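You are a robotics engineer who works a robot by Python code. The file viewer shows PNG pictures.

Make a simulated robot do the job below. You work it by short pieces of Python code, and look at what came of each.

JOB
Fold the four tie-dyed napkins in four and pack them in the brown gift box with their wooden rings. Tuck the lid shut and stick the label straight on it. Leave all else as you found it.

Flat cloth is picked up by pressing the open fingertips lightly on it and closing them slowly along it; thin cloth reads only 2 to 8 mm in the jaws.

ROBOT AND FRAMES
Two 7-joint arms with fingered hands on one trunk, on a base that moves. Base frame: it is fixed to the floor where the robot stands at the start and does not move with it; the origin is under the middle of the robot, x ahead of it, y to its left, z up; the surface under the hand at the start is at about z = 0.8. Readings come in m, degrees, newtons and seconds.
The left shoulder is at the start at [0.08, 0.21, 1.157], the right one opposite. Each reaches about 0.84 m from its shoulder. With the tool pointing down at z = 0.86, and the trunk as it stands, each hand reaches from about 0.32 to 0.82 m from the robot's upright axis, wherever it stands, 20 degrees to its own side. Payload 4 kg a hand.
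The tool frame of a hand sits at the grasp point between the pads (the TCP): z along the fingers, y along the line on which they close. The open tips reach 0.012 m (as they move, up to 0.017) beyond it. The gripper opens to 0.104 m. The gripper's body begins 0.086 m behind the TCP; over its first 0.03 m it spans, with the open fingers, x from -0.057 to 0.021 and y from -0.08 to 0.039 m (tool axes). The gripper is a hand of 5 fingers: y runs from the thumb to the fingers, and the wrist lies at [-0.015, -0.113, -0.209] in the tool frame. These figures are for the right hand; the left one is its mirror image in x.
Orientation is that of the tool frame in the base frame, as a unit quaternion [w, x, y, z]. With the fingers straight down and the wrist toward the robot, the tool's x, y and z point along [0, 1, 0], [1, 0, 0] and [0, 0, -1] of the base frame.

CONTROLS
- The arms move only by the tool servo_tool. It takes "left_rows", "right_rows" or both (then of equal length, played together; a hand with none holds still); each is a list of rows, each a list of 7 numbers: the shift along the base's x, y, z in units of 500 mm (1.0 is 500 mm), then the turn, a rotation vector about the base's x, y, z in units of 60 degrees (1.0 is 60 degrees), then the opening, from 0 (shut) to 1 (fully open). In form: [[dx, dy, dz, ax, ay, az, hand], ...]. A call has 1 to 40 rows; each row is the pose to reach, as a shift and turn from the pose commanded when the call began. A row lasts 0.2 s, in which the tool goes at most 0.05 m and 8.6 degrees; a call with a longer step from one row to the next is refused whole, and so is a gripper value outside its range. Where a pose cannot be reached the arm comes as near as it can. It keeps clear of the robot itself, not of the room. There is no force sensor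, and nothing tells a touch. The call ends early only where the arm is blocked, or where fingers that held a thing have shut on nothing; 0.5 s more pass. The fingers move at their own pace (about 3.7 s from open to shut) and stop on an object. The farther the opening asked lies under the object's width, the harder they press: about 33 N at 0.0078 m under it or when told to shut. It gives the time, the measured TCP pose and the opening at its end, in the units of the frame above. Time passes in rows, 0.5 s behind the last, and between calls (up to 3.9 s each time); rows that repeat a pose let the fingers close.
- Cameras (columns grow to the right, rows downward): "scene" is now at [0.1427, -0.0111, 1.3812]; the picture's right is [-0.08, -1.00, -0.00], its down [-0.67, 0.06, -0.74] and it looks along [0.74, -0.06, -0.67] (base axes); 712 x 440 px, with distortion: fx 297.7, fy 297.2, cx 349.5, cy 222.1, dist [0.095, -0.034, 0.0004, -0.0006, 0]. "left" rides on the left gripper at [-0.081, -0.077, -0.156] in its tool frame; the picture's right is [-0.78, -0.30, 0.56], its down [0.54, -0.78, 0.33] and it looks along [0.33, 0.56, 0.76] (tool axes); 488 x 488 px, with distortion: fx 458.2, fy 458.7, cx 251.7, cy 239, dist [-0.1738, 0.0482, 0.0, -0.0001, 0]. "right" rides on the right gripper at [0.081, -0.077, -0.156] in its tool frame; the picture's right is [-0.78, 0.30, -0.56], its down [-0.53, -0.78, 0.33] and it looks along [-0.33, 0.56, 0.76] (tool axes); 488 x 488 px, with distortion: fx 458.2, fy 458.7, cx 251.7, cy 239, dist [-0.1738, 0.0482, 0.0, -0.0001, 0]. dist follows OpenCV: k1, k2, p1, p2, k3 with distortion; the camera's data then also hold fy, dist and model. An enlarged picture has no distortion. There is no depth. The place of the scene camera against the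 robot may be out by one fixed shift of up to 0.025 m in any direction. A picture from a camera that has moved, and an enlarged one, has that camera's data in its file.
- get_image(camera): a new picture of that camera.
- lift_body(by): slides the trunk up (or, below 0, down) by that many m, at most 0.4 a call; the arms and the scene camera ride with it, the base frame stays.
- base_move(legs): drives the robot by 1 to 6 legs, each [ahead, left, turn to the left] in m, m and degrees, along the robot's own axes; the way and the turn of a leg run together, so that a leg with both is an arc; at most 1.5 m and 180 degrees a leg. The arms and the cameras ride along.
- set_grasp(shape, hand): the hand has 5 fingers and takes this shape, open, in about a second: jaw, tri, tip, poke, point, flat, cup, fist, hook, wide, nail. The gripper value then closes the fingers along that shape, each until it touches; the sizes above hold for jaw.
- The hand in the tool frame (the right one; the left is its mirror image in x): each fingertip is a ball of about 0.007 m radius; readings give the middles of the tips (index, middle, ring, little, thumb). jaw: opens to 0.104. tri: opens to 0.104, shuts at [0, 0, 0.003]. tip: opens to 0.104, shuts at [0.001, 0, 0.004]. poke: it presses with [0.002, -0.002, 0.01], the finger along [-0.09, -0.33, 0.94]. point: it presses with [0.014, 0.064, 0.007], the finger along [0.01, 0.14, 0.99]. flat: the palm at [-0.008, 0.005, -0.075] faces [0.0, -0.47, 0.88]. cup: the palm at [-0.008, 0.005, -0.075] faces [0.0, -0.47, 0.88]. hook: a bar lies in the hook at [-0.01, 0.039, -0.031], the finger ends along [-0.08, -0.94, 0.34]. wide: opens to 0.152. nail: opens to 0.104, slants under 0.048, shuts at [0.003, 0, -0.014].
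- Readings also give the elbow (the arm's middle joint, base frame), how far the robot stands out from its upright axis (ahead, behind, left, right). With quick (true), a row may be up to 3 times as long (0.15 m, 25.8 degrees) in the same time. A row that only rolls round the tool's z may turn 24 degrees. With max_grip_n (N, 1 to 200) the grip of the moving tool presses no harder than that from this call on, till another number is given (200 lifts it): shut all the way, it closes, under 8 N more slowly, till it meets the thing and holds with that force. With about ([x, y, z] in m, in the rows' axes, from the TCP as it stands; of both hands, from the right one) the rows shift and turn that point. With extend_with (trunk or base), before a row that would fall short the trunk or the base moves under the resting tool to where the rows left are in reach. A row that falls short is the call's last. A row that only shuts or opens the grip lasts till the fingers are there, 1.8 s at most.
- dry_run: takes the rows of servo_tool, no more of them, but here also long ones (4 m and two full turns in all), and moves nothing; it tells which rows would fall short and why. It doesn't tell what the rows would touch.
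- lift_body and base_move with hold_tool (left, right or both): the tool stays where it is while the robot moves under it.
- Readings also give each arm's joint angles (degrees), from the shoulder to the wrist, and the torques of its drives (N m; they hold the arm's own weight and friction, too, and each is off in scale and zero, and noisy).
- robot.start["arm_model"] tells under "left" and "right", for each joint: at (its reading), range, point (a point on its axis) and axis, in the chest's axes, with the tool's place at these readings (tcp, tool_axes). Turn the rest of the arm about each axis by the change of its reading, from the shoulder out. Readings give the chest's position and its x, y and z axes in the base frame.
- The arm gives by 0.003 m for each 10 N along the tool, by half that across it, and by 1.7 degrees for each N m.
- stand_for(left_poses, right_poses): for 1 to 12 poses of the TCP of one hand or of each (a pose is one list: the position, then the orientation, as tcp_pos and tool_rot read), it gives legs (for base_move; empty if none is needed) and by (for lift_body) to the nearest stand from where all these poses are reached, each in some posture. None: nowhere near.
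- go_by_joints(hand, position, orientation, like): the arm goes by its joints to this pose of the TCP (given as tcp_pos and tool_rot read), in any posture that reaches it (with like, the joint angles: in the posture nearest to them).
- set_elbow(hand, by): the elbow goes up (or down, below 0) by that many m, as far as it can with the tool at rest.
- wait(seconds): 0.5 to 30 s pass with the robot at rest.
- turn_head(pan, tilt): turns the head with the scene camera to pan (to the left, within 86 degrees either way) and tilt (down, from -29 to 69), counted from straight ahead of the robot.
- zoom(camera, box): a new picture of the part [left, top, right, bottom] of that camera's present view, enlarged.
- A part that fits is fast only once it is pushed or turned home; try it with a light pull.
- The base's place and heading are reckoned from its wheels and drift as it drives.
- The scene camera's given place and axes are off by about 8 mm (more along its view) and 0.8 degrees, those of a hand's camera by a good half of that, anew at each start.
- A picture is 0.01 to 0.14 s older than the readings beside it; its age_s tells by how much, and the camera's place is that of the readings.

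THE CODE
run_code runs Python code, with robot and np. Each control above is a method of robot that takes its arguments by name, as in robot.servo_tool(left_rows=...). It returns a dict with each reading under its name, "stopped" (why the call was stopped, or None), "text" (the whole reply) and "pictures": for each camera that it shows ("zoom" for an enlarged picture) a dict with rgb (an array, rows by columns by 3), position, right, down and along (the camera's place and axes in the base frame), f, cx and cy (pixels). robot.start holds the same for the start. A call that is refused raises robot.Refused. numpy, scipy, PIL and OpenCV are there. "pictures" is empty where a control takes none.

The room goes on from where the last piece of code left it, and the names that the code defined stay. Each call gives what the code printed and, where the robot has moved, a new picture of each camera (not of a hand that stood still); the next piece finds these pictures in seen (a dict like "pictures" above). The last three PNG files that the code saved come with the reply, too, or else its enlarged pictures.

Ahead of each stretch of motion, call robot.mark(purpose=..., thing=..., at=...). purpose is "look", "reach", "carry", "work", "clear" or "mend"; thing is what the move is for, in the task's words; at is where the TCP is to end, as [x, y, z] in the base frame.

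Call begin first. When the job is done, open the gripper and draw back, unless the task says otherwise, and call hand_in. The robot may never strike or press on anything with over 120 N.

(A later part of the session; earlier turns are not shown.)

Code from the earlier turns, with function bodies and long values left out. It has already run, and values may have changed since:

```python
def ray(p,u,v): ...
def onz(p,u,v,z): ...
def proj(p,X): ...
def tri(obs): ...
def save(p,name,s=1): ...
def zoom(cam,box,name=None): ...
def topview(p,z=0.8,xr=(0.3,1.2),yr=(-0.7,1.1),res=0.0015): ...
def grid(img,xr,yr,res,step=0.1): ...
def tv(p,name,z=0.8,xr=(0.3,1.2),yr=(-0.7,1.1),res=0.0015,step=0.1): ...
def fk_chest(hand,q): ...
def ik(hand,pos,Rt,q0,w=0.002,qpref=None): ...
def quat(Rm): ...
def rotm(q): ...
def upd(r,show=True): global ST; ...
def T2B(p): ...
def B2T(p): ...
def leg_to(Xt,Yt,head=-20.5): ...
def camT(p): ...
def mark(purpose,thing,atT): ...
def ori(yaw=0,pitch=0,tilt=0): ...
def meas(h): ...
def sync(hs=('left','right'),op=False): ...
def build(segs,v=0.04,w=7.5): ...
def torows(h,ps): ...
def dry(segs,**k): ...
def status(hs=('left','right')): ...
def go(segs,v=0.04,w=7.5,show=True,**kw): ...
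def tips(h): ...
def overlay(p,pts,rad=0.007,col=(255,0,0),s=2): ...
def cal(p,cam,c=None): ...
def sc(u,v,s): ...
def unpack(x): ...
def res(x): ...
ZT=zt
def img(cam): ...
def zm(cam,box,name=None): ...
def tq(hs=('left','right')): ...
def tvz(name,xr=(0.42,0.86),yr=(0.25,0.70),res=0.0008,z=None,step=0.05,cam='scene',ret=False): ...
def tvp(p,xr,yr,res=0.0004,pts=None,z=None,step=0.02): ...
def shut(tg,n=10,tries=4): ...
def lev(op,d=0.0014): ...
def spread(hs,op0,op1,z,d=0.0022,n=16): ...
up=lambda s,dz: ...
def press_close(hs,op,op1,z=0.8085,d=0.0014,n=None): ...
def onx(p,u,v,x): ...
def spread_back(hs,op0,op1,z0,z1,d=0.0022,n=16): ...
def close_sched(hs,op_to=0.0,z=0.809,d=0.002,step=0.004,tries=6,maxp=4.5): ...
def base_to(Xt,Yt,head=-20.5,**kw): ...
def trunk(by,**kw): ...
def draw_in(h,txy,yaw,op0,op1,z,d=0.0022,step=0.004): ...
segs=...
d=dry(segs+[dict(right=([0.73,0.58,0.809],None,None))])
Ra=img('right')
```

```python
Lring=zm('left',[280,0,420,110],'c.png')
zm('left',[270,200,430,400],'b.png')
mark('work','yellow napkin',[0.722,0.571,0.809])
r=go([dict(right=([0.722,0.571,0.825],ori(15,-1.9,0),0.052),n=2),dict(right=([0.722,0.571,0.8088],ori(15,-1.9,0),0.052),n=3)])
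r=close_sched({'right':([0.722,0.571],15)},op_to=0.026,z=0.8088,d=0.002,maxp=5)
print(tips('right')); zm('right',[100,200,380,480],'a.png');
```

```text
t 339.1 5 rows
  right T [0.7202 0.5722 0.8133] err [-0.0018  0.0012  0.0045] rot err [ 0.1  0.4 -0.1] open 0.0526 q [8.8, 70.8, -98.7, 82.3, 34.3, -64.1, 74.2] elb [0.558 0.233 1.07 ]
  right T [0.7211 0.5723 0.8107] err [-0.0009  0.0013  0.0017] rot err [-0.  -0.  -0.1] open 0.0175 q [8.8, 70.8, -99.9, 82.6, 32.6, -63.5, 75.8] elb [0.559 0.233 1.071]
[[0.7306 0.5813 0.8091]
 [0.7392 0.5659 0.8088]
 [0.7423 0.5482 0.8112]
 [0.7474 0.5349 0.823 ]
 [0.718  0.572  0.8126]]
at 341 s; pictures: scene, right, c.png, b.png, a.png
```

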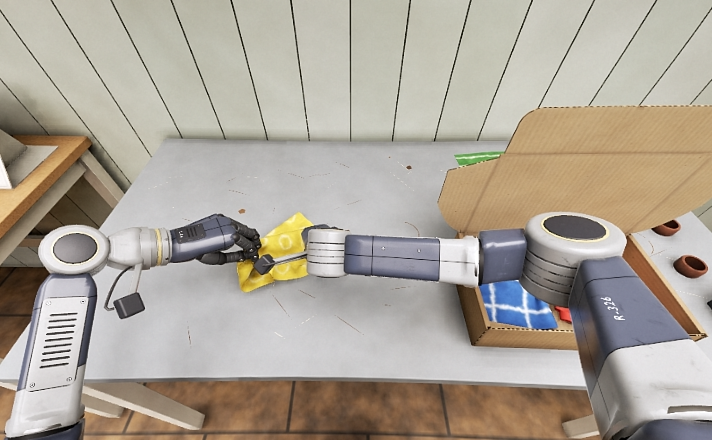

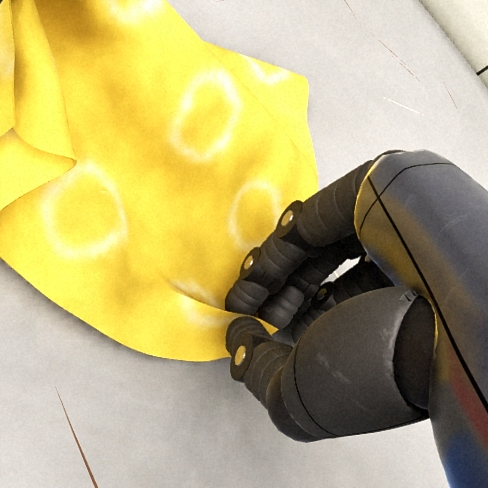

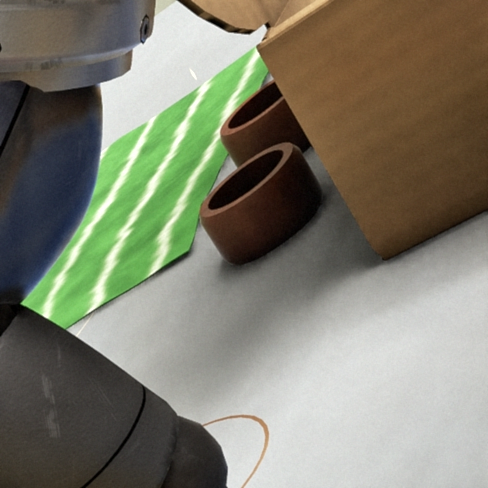

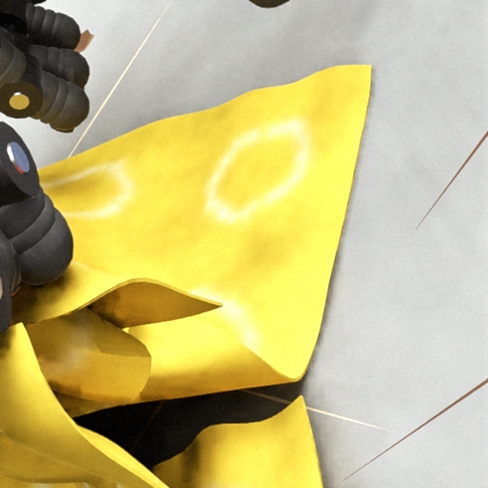

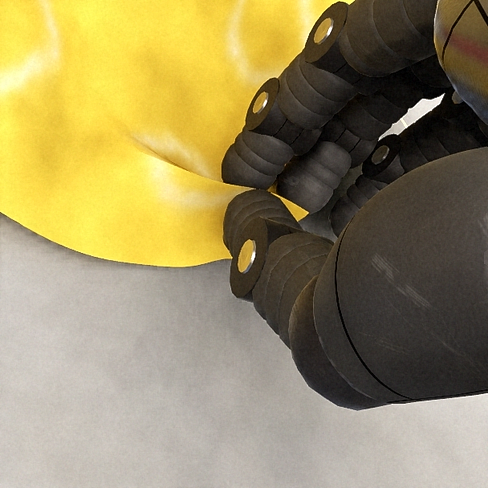

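```python
r=close_sched({'right':([0.722,0.571],15)},z=0.8092,d=0.002,maxp=5)
r=go([dict(right=([0.72,0.565,0.835],ori(15,0,0),0),left=([0.68,0.69,0.895],ori(-55,-20,0),0),n=2),
      dict(right=([0.72,0.48,0.92],ori(12,0,0),0),left=([0.72,0.67,0.92],ori(-14,0,0),0),v=0.02)])
zm('scene',[200,170,400,330],'b.png');
```

```text
right T [0.7209 0.5719 0.8119] err [-0.0011  0.0009  0.0025] rot err [-0.   0.  -0.1] open 0.0034 q [9.6, 70.1, -100.6, 84.2, 28.8, -63.6, 78.2] elb [0.556 0.23  1.067]
t 345.5 9 rows
  left T [0.72   0.6683 0.9205] err [-0.     -0.0017  0.0005] rot err [-0.2 -0.1 -0.1] open 0.0027 q [40.1, 45.0, -55.2, 105.4, 32.6, -89.8, 17.5] elb [0.426 0.861 0.946]
  right T [0.7187 0.4813 0.9211] err [-0.0013  0.0013  0.0011] rot err [ 0.2  0.1 -0. ] open 0.0032 q [25.7, 82.6, -90.8, 98.7, 49.2, -73.2, 66.1] elb [0.54  0.15  1.128]
at 346 s; pictures: scene, right, left, b.png
```

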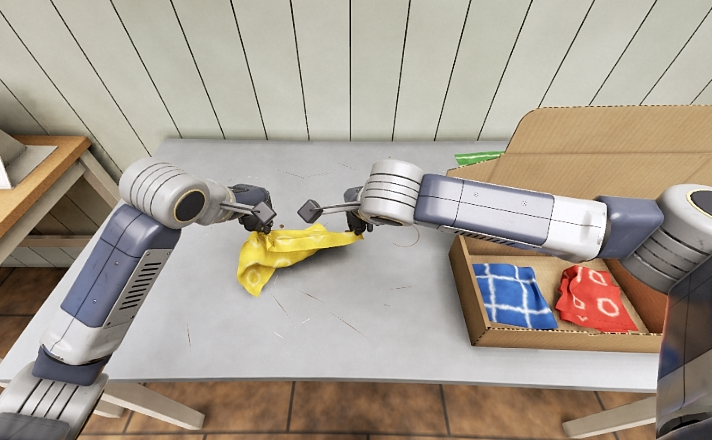

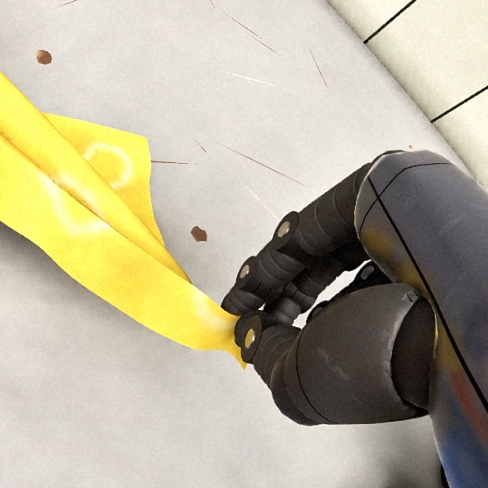

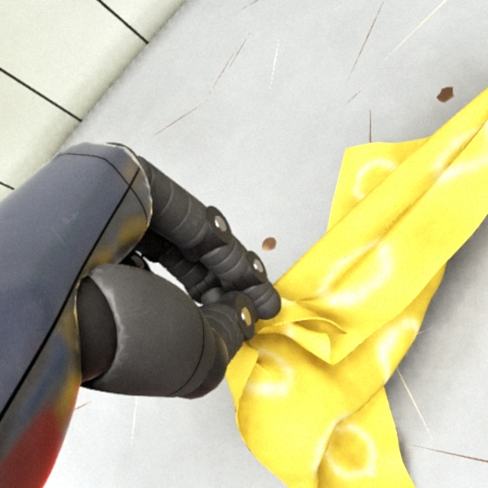

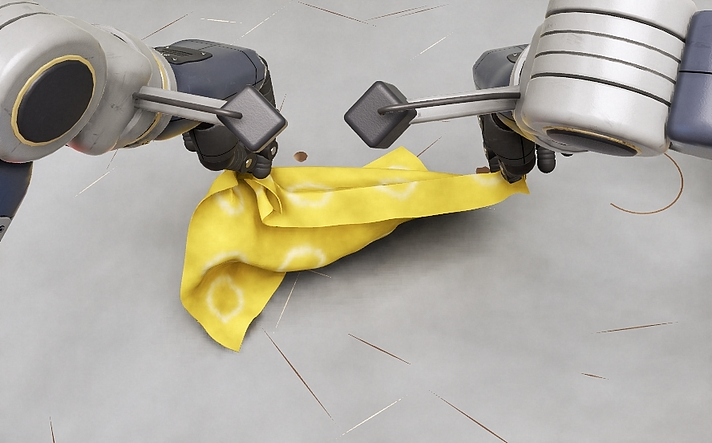

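```python
r=go([dict(right=([0.73,0.484,0.925],None,0),left=([0.73,0.666,0.925],None,0),n=1)],show=False)
trunk(0.18); status()
zm('scene',[220,170,400,320],'b.png');
```

```text
chest z 1.3458 None
  left T [0.7301 0.6653 1.1046] err [0. 0. 0.] rot err [0. 0. 0.] open 0.0027 q [38.9, 47.3, -55.2, 103.4, 33.7, -89.1, 18.3] elb [0.435 0.863 1.134]
  right T [0.7296 0.4847 1.1048] err [0. 0. 0.] rot err [0. 0. 0.] open 0.0032 q [24.5, 83.6, -90.6, 96.2, 50.6, -72.5, 65.1] elb [0.543 0.155 1.313]
at 353 s; pictures: scene, right, left, b.png
```

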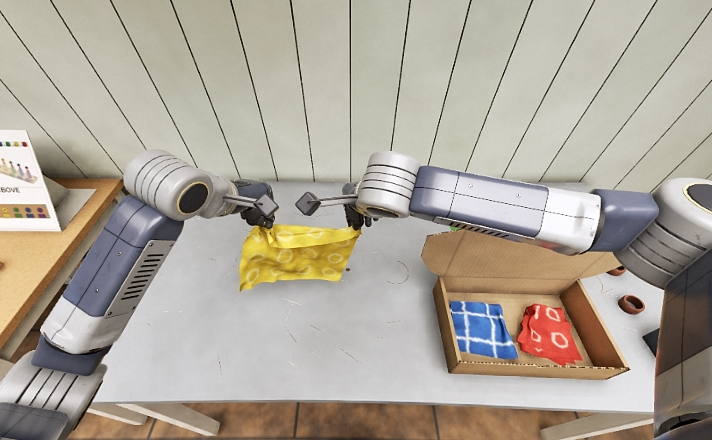

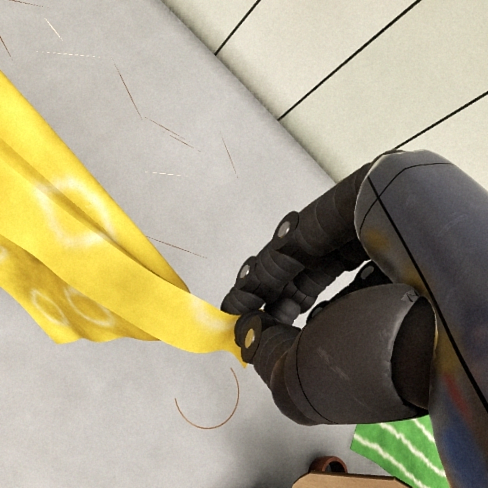

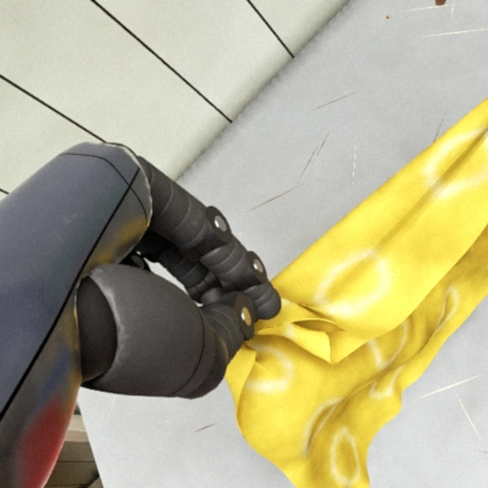

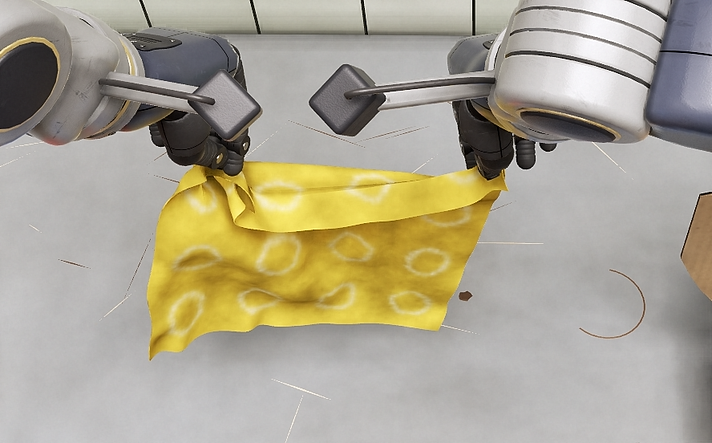

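```python
base_to(0.09,0.52)
oL=ori(-50,0,0);oR=ori(12,0,0)
segs=[dict(left=([0.72,0.668,1.09],oL,0),right=([0.72,0.484,1.09],oR,0),v=0.02),
      dict(left=([0.715,0.668,1.055],oL,0),right=([0.715,0.484,1.055],oR,0),v=0.012),
      dict(left=([0.66,0.668,1.015],oL,0),right=([0.66,0.484,1.015],oR,0),v=0.017),
      dict(left=([0.47,0.668,0.862],oL,0),right=([0.47,0.484,0.862],oR,0),v=0.02)]
fin=[dict(left=([0.435,0.668,0.822],oL,0),right=([0.435,0.484,0.822],oR,0),v=0.015),dict(left=([0.54,0.668,0.815],oL,0),right=([0.54,0.484,0.815],oR,0),v=0.012)]
d=dry(segs+fin)
if 'every row' in d['text']: r=go(segs)
q=tvz('a.png',xr=(0.40,0.80),yr=(0.36,0.8),res=0.0007)
```

```text
base [0.0885 0.5208] -20.3 None
40 rows: every row is in reach
left fingertips at the last pose, as now bent (base frame): [[0.737, 0.428, 0.812], [0.755, 0.43, 0.811], [0.768, 0.441, 0.815], [0.783, 0.445, 0.827], [0.745, 0.429, 0.818]]
right fingertips at the last pose, as now bent (base frame): [[0.685, 0.268, 0.81], [0.684, 0.251, 0.811], [0.676, 0.235, 0.814], [0.675, 0.22, 0.826], [0.677, 0.262, 0.815]]
t 361.2 27 rows
  left T [0.4706 0.667  0.8622] err [ 0.0006 -0.001   0.0002] rot err [-0.2 -0.1 -0.2] open 0.0027 q [77.5, -16.3, -54.9, 97.6, 23.1, -78.5, -77.8] elb [0.133 0.641 1.062]
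  right T [0.47   0.4832 0.8618] err [ 0.     -0.0008 -0.0002] rot err [ 0.1  0.1 -0.1] open 0.003 q [36.9, 49.0, -125.7, 98.7, 1.0, -64.1, 88.8] elb [0.348 0.158 1.159]
at 361 s; pictures: scene, right, left, a.png
```

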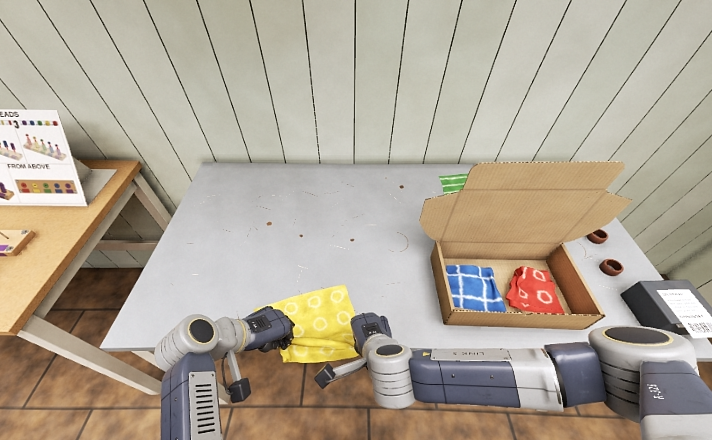

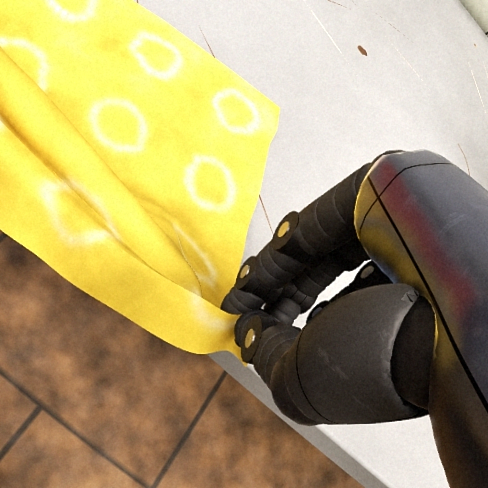

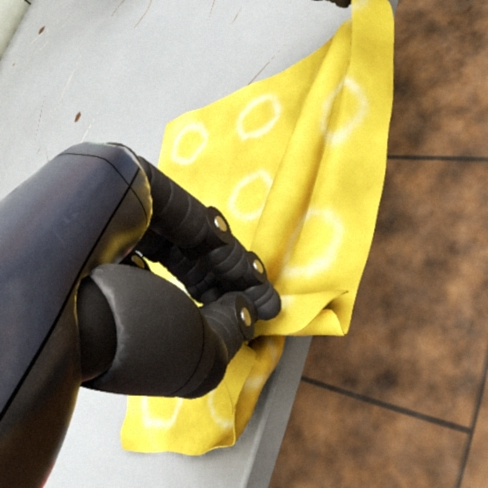

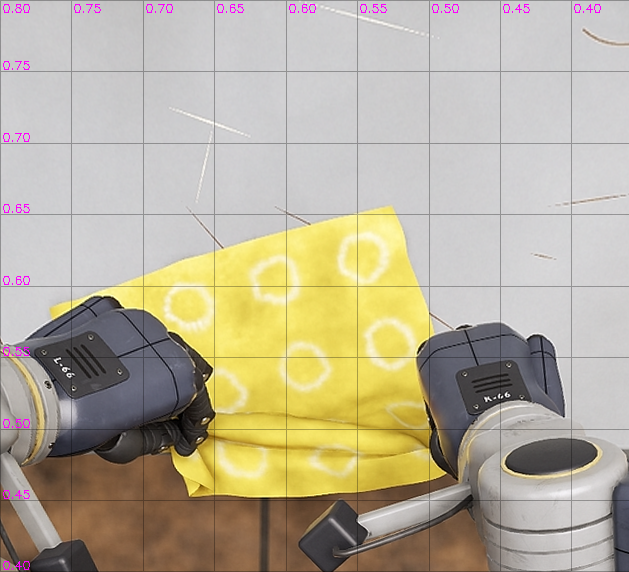

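```python
r=go([dict(left=([0.445,0.668,0.825],oL,0),right=([0.44,0.484,0.825],oR,0),v=0.012),
      dict(left=([0.46,0.668,0.816],oL,0),right=([0.455,0.484,0.816],oR,0),v=0.01),
      dict(left=([0.55,0.662,0.8145],ori(-50,-2,0),0),right=([0.515,0.48,0.8145],ori(12,-2,0),0),v=0.01)])
q=tvz('a.png',xr=(0.40,0.80),yr=(0.36,0.8),res=0.0007)
```

```text
t 365.0 16 rows
  left T [0.5509 0.6615 0.8159] err [ 0.0009 -0.0005  0.0014] rot err [-0.2  0.2 -0.2] open 0.0025 q [63.1, 16.8, -75.1, 74.6, 48.5, -53.0, -55.4] elb [0.189 0.813 1.058]
  right T [0.5157 0.4797 0.8148] err [ 0.0007 -0.0003  0.0003] rot err [-0.   0.3  0.1] open 0.003 q [33.5, 46.7, -123.3, 84.1, -1.6, -52.7, 89.5] elb [0.349 0.172 1.149]
at 365 s; pictures: scene, right, left, a.png
```

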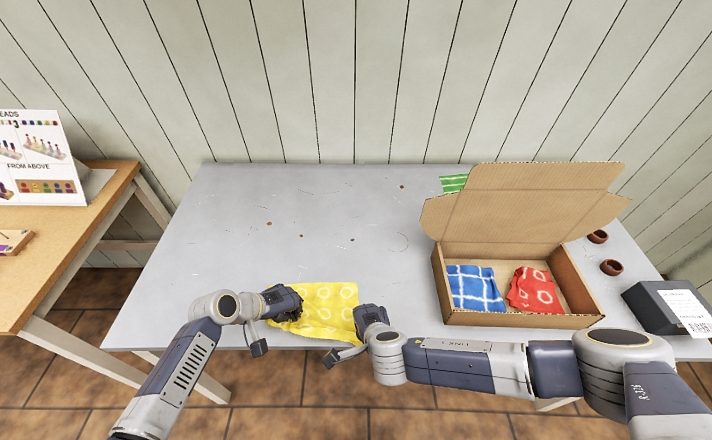

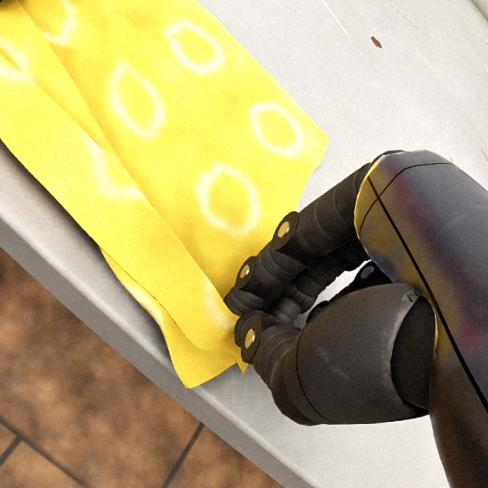

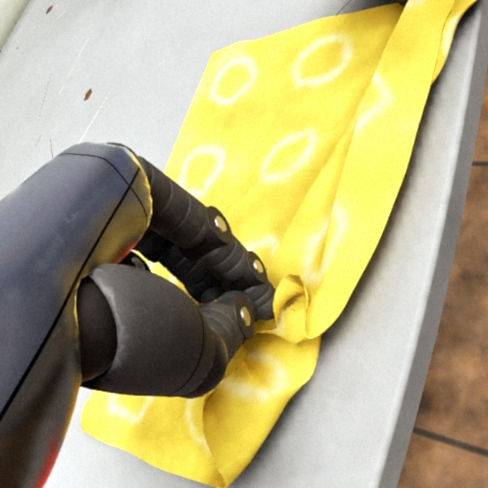

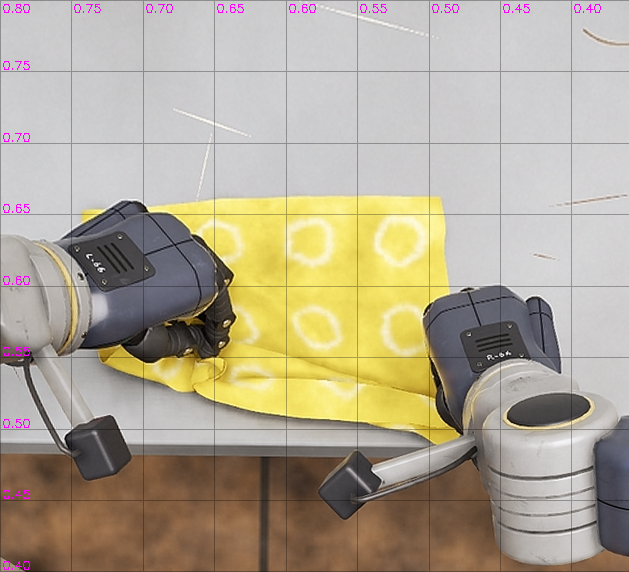

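```python
mark('mend','yellow napkin',[0.6,0.53,0.81])
r=go([dict(left=([0.55,0.662,0.822],oL,0),right=([0.515,0.48,0.822],oR,0),n=1),
      dict(left=([0.465,0.665,0.822],oL,0),right=([0.44,0.482,0.822],oR,0),v=0.012)])
q=tvz('a.png',xr=(0.38,0.74),yr=(0.36,0.8),res=0.0007)
```

```text
t 367.4 9 rows
  left T [0.4655 0.6643 0.8213] err [ 0.0005 -0.0007 -0.0007] rot err [ 0.2 -0.3 -0.2] open 0.0025 q [81.4, -19.7, -53.5, 90.9, 21.8, -73.2, -86.1] elb [0.137 0.622 1.068]
  right T [0.441  0.4818 0.822 ] err [ 0.001  -0.0002  0.    ] rot err [-0.1 -0.1  0.2] open 0.003 q [38.5, 44.1, -132.6, 94.6, -7.1, -62.5, 94.4] elb [0.332 0.164 1.14 ]
at 367 s; pictures: scene, right, left, a.png
```

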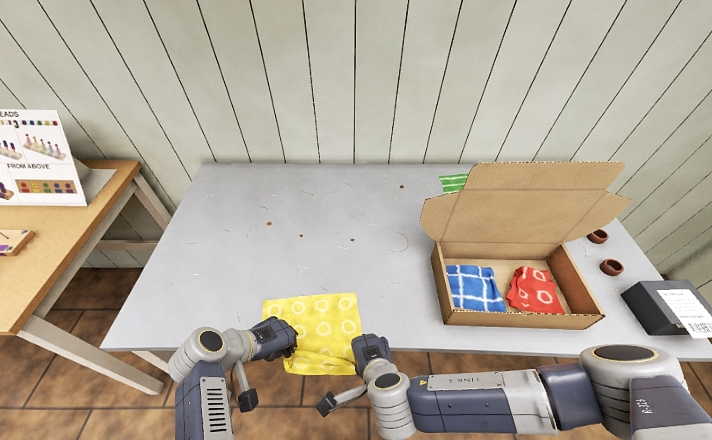

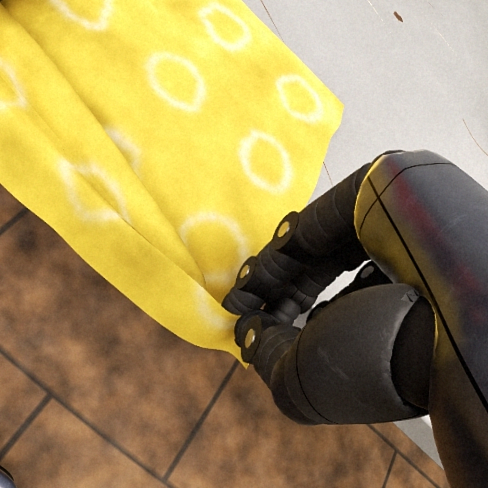

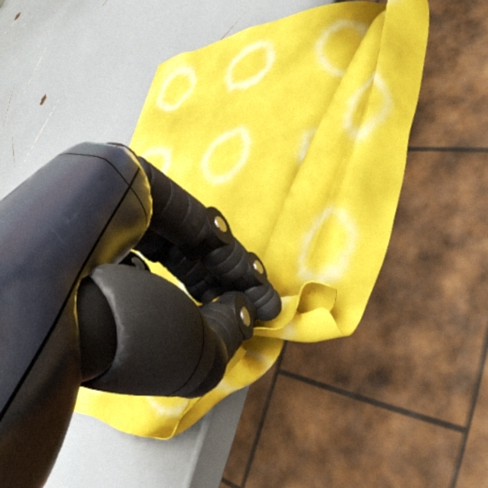

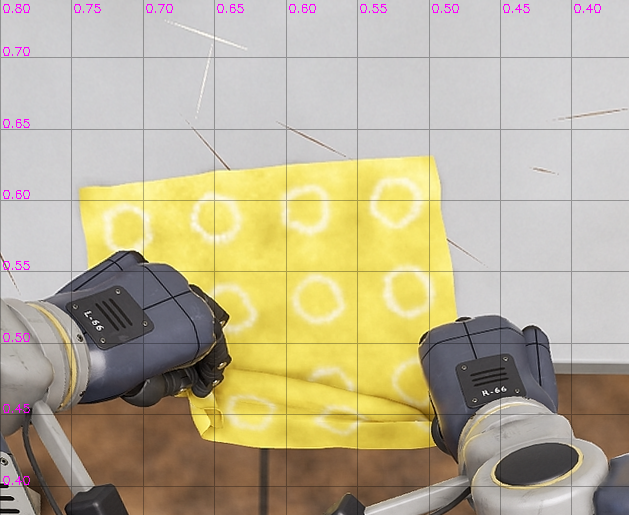

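```python
segs=[dict(left=([0.53,0.668,0.95],oL,0),right=([0.51,0.484,0.95],oR,0),v=0.035),
      dict(left=([0.66,0.668,1.08],oL,0),right=([0.635,0.484,1.08],oR,0),v=0.035),
      dict(left=([0.80,0.668,1.08],oL,0),right=([0.775,0.484,1.08],oR,0),v=0.025),
      dict(left=([0.80,0.668,1.05],oL,0),right=([0.775,0.484,1.05],oR,0),v=0.01),
      dict(left=([0.75,0.668,1.005],oL,0),right=([0.725,0.484,1.01],oR,0),v=0.017),
      dict(left=([0.595,0.668,0.85],oL,0),right=([0.565,0.484,0.85],oR,0),v=0.02),
      dict(left=([0.572,0.668,0.816],ori(-50,-2,0),0),right=([0.54,0.484,0.8145],ori(12,-2,0),0),v=0.012)]
d=dry(segs)
if 'every row' in d['text']: r=go(segs)
q=tvz('a.png',xr=(0.44,0.84),yr=(0.36,0.8),res=0.0007)
```

```text
40 rows: every row is in reach
left fingertips at the last pose, as now bent (base frame): [[0.767, 0.417, 0.813], [0.787, 0.418, 0.812], [0.798, 0.431, 0.816], [0.813, 0.434, 0.828], [0.775, 0.418, 0.82]]
right fingertips at the last pose, as now bent (base frame): [[0.686, 0.269, 0.81], [0.684, 0.252, 0.811], [0.676, 0.235, 0.814], [0.675, 0.221, 0.826], [0.677, 0.262, 0.815]]
t 375.8 40 rows
  left T [0.5733 0.667  0.8171] err [ 0.0013 -0.001   0.0011] rot err [-0.2 -0.3 -0.2] open 0.0025 q [51.4, 18.2, -62.1, 70.2, 49.3, -53.6, -57.7] elb [0.209 0.808 1.059]
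  right T [0.5405 0.484  0.8138] err [ 0.0005 -0.     -0.0007] rot err [-0.1  0.2  0.2] open 0.003 q [34.6, 41.3, -114.3, 79.7, -1.1, -50.1, 78.1] elb [0.328 0.18  1.127]
at 376 s; pictures: scene, right, left, a.png
```

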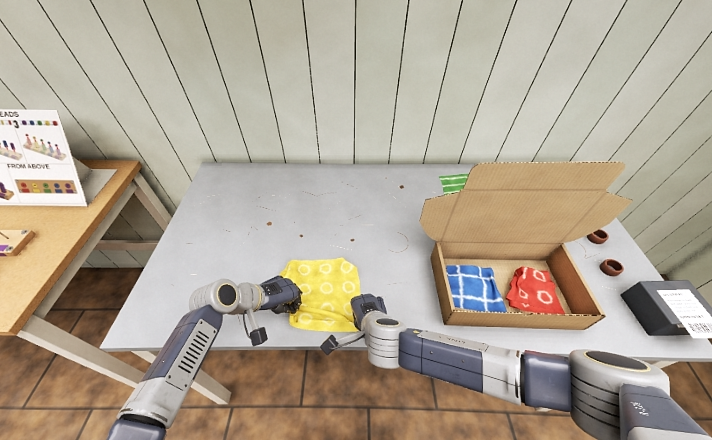

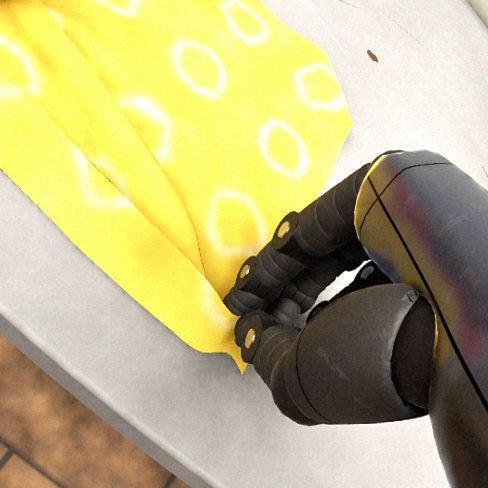

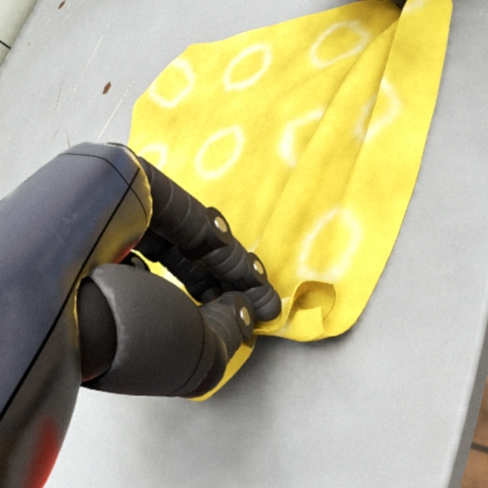

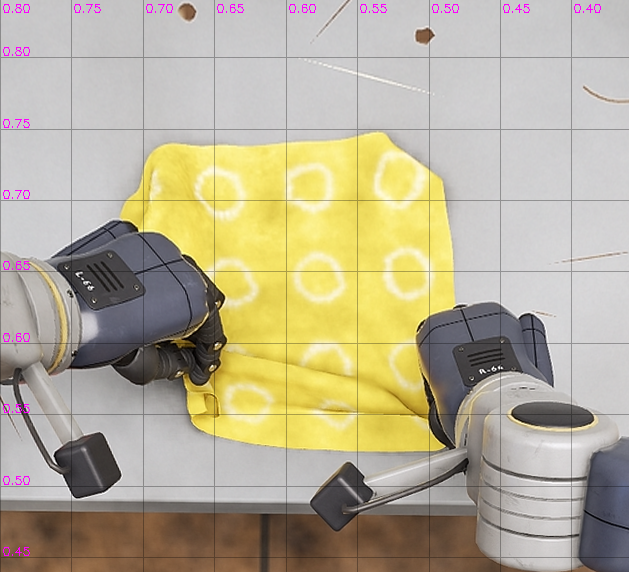

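```python
r=go([dict(left=([0.57,0.67,0.82],None,0),right=([0.538,0.486,0.818],None,0),n=1),dict(left=([0.52,0.668,0.82],None,0),right=([0.495,0.483,0.818],None,0),v=0.012)])
q=tvz('a.png',xr=(0.44,0.84),yr=(0.36,0.8),res=0.0007)
```

```text
t 377.5 6 rows
  left T [0.5206 0.6676 0.8197] err [ 0.0006 -0.0004 -0.0003] rot err [-0.2 -0.1 -0.2] open 0.0025 q [67.4, 2.2, -61.6, 81.2, 38.1, -63.0, -67.5] elb [0.154 0.74  1.046]
  right T [0.4956 0.4831 0.8181] err [0.0006 0.0001 0.0001] rot err [-0.1  0.2  0.2] open 0.003 q [41.0, 39.5, -122.1, 87.4, -6.6, -55.2, 81.8] elb [0.309 0.168 1.121]
at 377 s; pictures: scene, right, left, a.png
```

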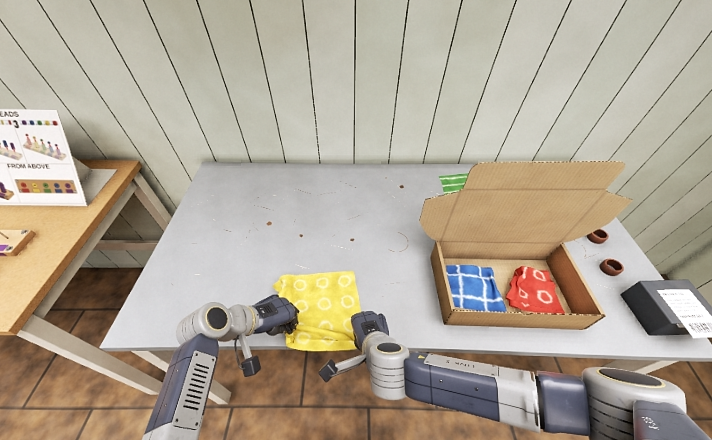

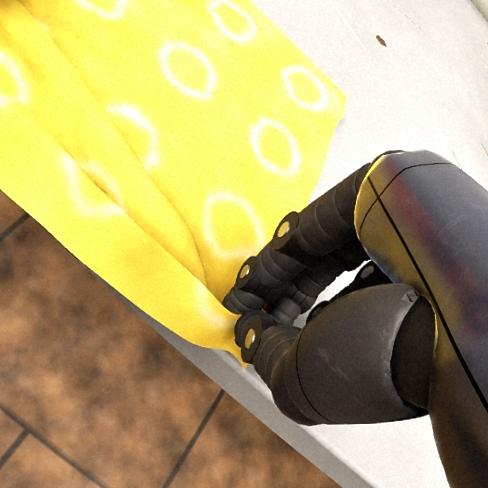

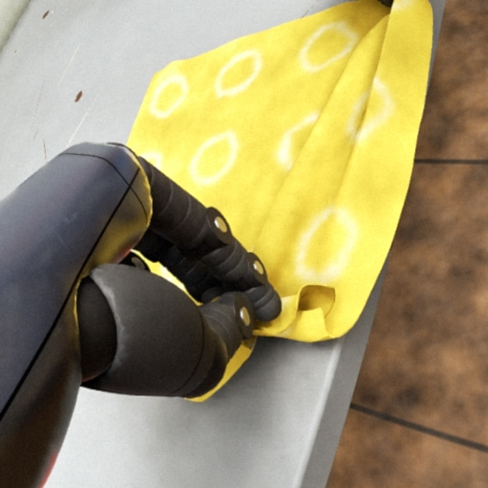

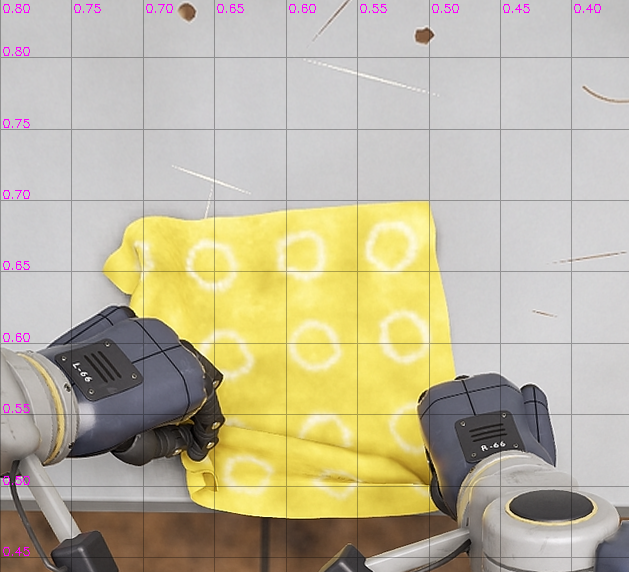

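```python
mark('clear','yellow napkin',[0.56,0.44,0.92])
sg=spread_back({'left':([0.525,0.662],-50),'right':([0.503,0.485],12)},0.0,0.05,0.814,0.812,d=0.003,n=10)
r=go(sg+[dict(left=(sg[-1]['left'][0]+[0,0,0.03],None,0.055),right=(sg[-1]['right'][0]+[0,0,0.03],None,0.055),n=2),
         dict(left=([0.55,0.80,0.92],ori(-50,0,0),0.06),right=([0.57,0.42,0.93],ori(12,0,0),0.06),v=0.035)])
q=tvz('a.png',xr=(0.40,0.76),yr=(0.40,0.84),res=0.0006)
```

```text
t 382.1 17 rows
  left T [0.551  0.7998 0.9203] err [ 0.001  -0.0002  0.0003] rot err [ 0.1 -0.1 -0.2] open 0.0583 q [67.7, 24.6, -55.5, 84.4, 52.8, -80.4, -62.3] elb [0.198 0.844 1.069]
  right T [0.5703 0.4201 0.9292] err [ 0.0003  0.0001 -0.0008] rot err [ 0.2 -0.3  0.1] open 0.0585 q [45.3, 59.9, -111.9, 98.2, 20.9, -55.4, 66.4] elb [0.342 0.111 1.202]
at 382 s; pictures: scene, right, left, a.png
```

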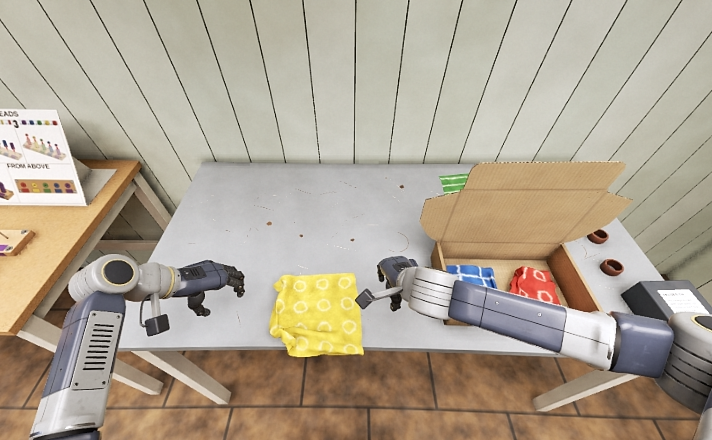

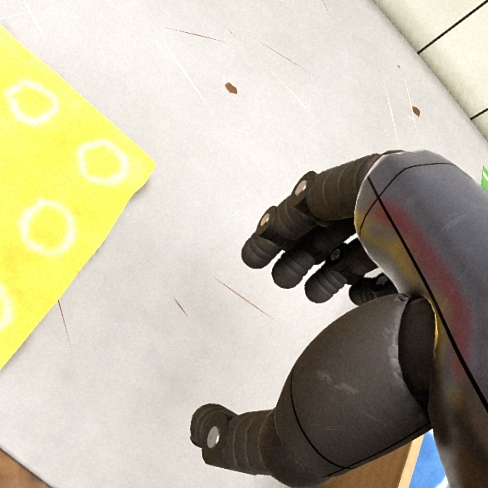

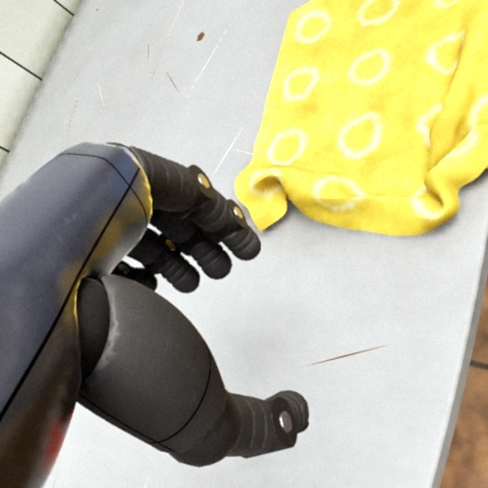

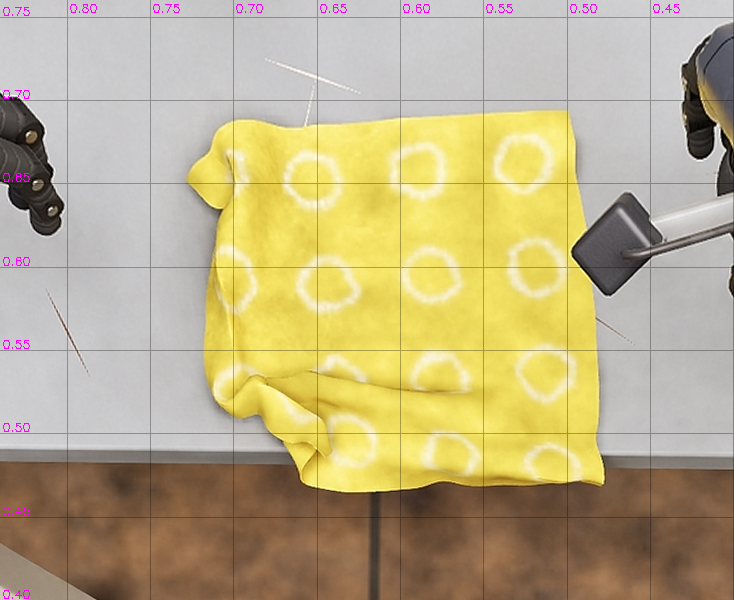

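```python
mark('work','yellow napkin',[0.70,0.45,0.81])
oR=ori(5,1.5,0)
r=go([dict(right=([0.645,0.53,0.85],oR,0.03),left=([0.52,0.74,0.88],ori(-50,0,0),0.0)),dict(right=([0.648,0.535,0.8095],oR,0.03),v=0.015),
      dict(right=([0.705,0.455,0.8095],oR,0.03),v=0.01),dict(right=([0.70,0.455,0.835],oR,0.035),n=2)])
q=tvz('a.png',xr=(0.44,0.80),yr=(0.34,0.78),res=0.0006)
```

```text
t 386.4 19 rows
  left T [0.5207 0.7397 0.8804] err [ 0.0007 -0.0003  0.0004] rot err [ 0.1 -0.1 -0.2] open 0.0 q [72.6, 9.8, -60.1, 89.4, 41.7, -77.3, -65.0] elb [0.166 0.776 1.048]
  right T [0.7002 0.4547 0.8338] err [ 0.0002 -0.0003 -0.0012] rot err [-0.1 -0.1 -0. ] open 0.035 q [13.9, 55.3, -97.5, 48.7, 31.3, -38.8, 61.0] elb [0.406 0.232 1.177]
at 386 s; pictures: scene, right, left, a.png
```

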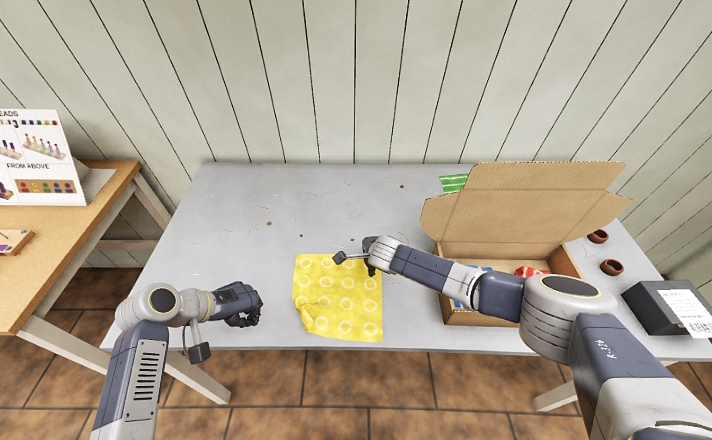

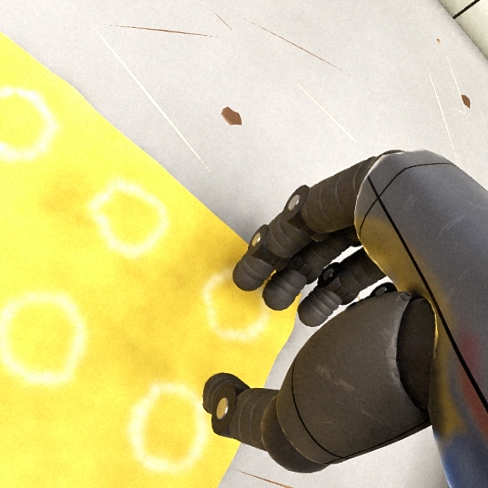

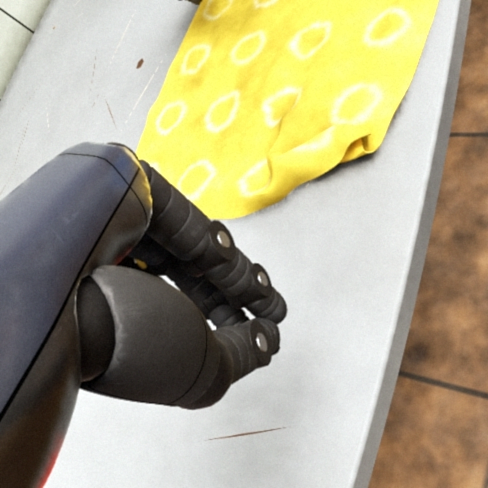

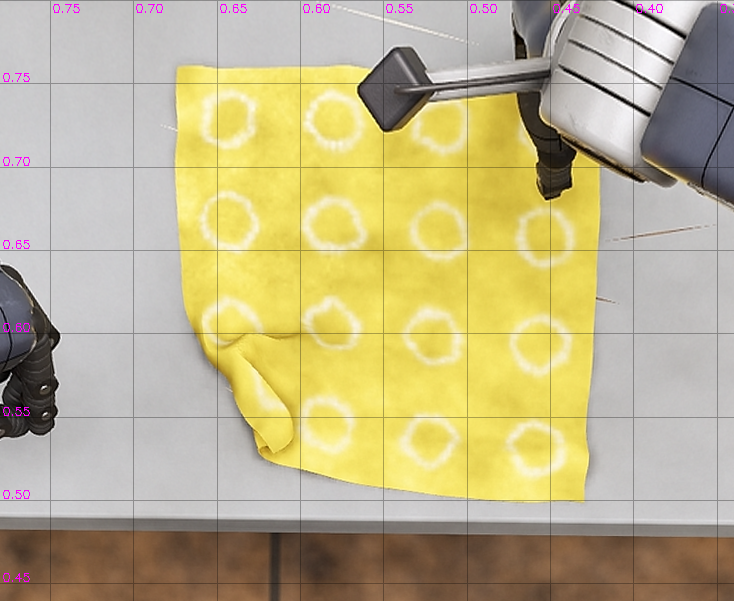

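```python
sg=spread_back({'left':([0.587,0.577],-45)},0.012,0.10,0.8115,0.8095,d=0.0010,n=16)
r=go([dict(up(sg[0],0.035),right=([0.66,0.42,0.86],ori(12,-1.2,0),0.06)),dict(up(sg[0],0),n=4)]+sg[1:]+[dict(up(sg[-1],0.03),n=2)])
q=tvz('a.png',xr=(0.44,0.80),yr=(0.34,0.78),res=0.0006)
```

```text
t 392.2 26 rows
  left T [0.5473 0.6164 0.8392] err [ 0.0006 -0.0009 -0.0003] rot err [ 0.1 -0.1 -0.1] open 0.0967 q [51.9, 9.3, -64.7, 82.1, 32.2, -55.6, -41.4] elb [0.18  0.774 1.049]
  right T [0.6606 0.4191 0.8588] err [ 0.0006 -0.0009 -0.0012] rot err [-0.3  0.1  0.1] open 0.06 q [31.9, 54.9, -104.3, 68.4, 25.2, -39.3, 57.3] elb [0.37  0.163 1.178]
at 392 s; pictures: scene, right, left, a.png
```

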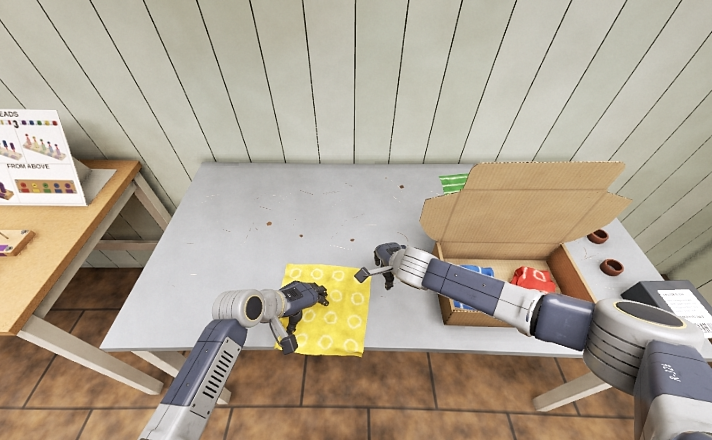

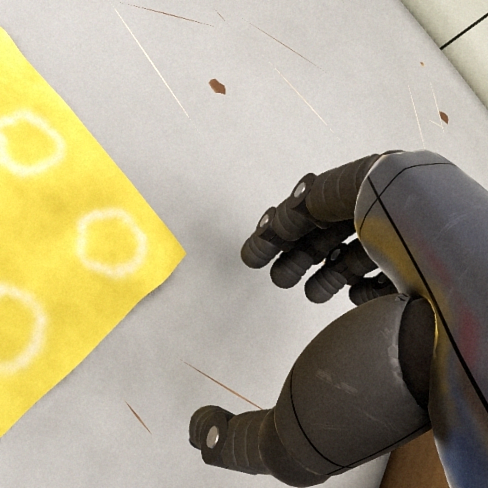

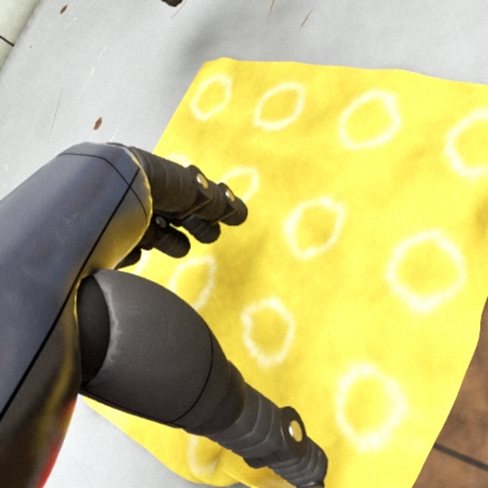

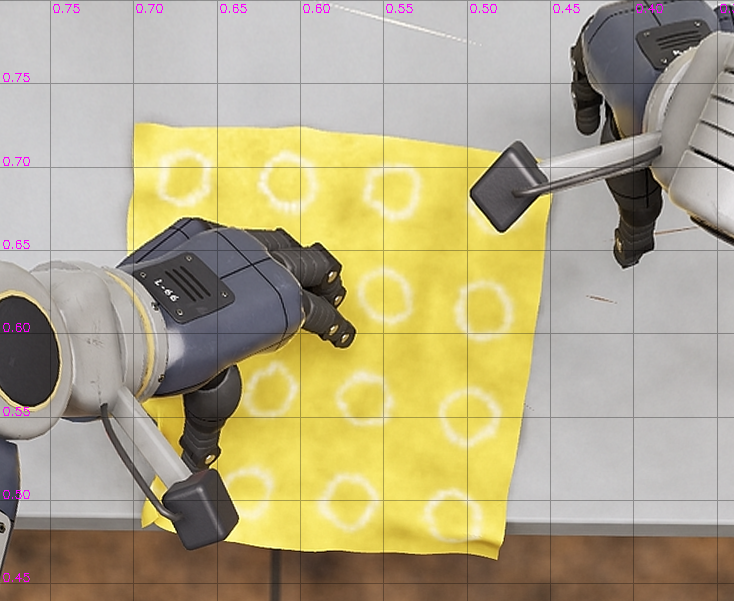

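```python
mark('reach','yellow napkin',[0.583,0.495,0.83])
r=go([dict(left=([0.60,0.685,0.85],ori(-16,-1.1,0),0.07),right=([0.585,0.48,0.845],ori(9,-1.1,0),0.07),v=0.03)])
q=tvz('a.png',xr=(0.42,0.78),yr=(0.36,0.80),res=0.0006)
La=img('left')
```

```text
t 394.0 4 rows
  left T [0.6002 0.6852 0.849 ] err [ 0.0002  0.0002 -0.001 ] rot err [ 0.1 -0.2  0.1] open 0.0707 q [47.5, 11.8, -57.2, 81.0, 15.7, -49.6, -9.6] elb [0.192 0.78  1.05 ]
  right T [0.5852 0.4795 0.8444] err [ 0.0002 -0.0005 -0.0006] rot err [-0.2  0.2  0.1] open 0.072 q [30.4, 44.9, -105.0, 78.1, 8.0, -52.5, 71.5] elb [0.346 0.185 1.137]
at 394 s; pictures: scene, right, left, a.png
```

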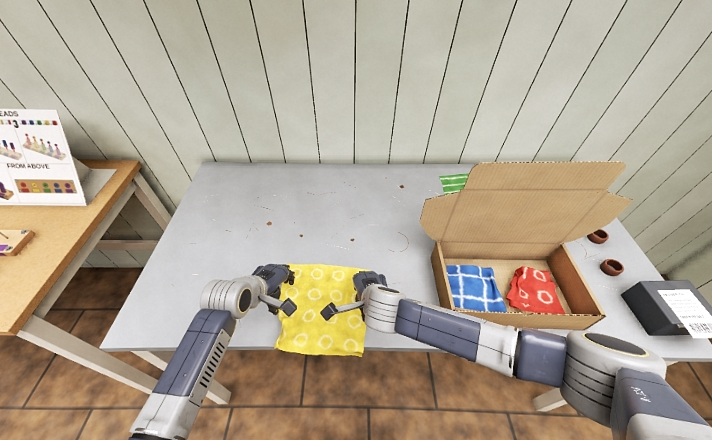

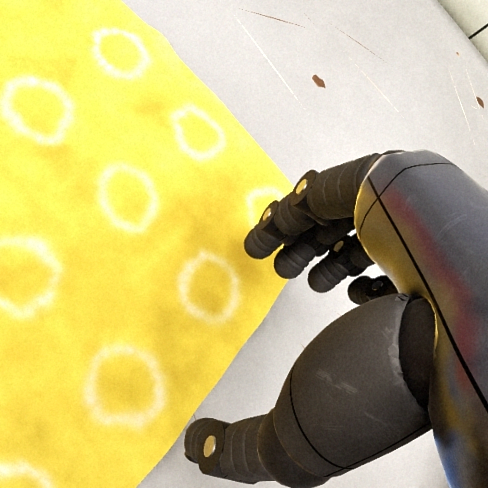

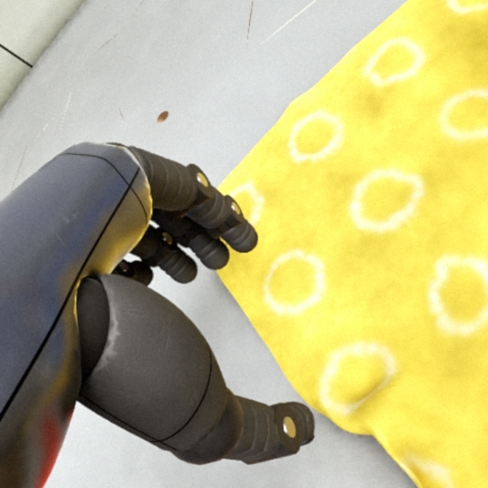

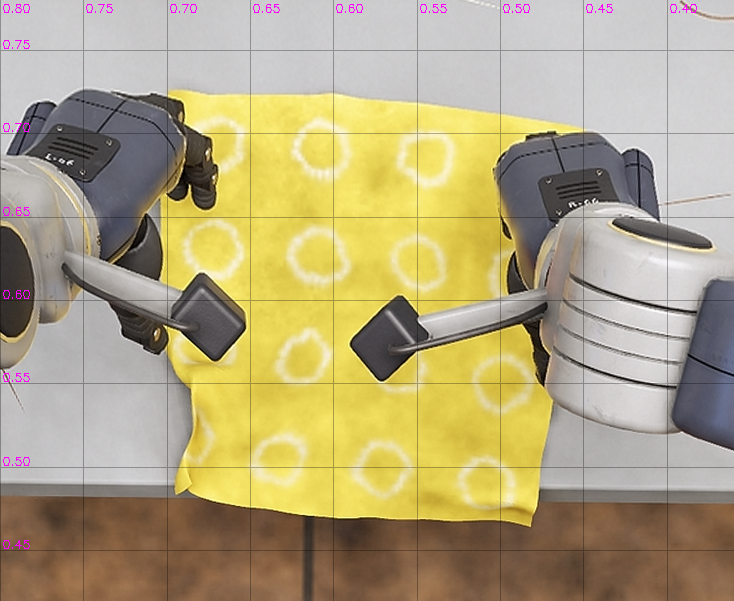

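```python
mark('work','yellow napkin',[0.584,0.494,0.809])
hs={'left':([0.601,0.671],-18),'right':([0.584,0.494],9)}
hov,prs,cl=press_close(hs,0.068,0.05,z=0.8088,d=0.0016)
r=go([dict(hov,v=0.02),prs])
r=close_sched(hs,op_to=0.04,z=0.8088,d={'left':0.0016,'right':0.0016})
q=tvz('a.png',xr=(0.42,0.78),yr=(0.36,0.80),res=0.0006); print(tips('left'),tips('right'))
```

```text
t 395.7 6 rows
  left T [0.6016 0.6705 0.8118] err [ 0.0006 -0.0005  0.003 ] rot err [0.2 0.1 0.3] open 0.0684 q [43.4, 13.6, -58.0, 72.5, 17.0, -42.3, -8.7] elb [0.202 0.784 1.052]
  right T [0.5843 0.4942 0.8124] err [0.0003 0.0002 0.0036] rot err [0.1 0.4 0.2] open 0.068 q [24.6, 42.3, -103.4, 70.1, 5.6, -48.6, 74.4] elb [0.348 0.208 1.127]
  left T [0.6017 0.6705 0.8101] err [ 0.0007 -0.0005  0.0013] rot err [ 0.1 -0.  -0.2] open 0.0281 q [44.3, 13.0, -58.2, 72.5, 17.8, -41.4, -10.5] elb [0.199 0.783 1.051]
  right T [0.5854 0.4946 0.8106] err [0.0014 0.0006 0.0018] rot err [ 0.4 -0.1  0.2] open 0.0253 q [25.2, 41.6, -103.8, 70.2, 3.3, -48.0, 75.6] elb [0.345 0.207 1.125]
[[0.6163 0.6584 0.8075]
 [0.6259 0.674  0.8077]
 [0.6289 0.6902 0.8104]
 [0.6343 0.705  0.8235]
 [0.591  0.673  0.8092]] [[0.6004 0.503  0.8082]
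 [0.6086 0.4877 0.8084]
 [0.6088 0.4704 0.81  ]
 [0.613  0.4553 0.8233]
 [0.5772 0.4948 0.8105]]
at 398 s; pictures: scene, right, left, a.png
```

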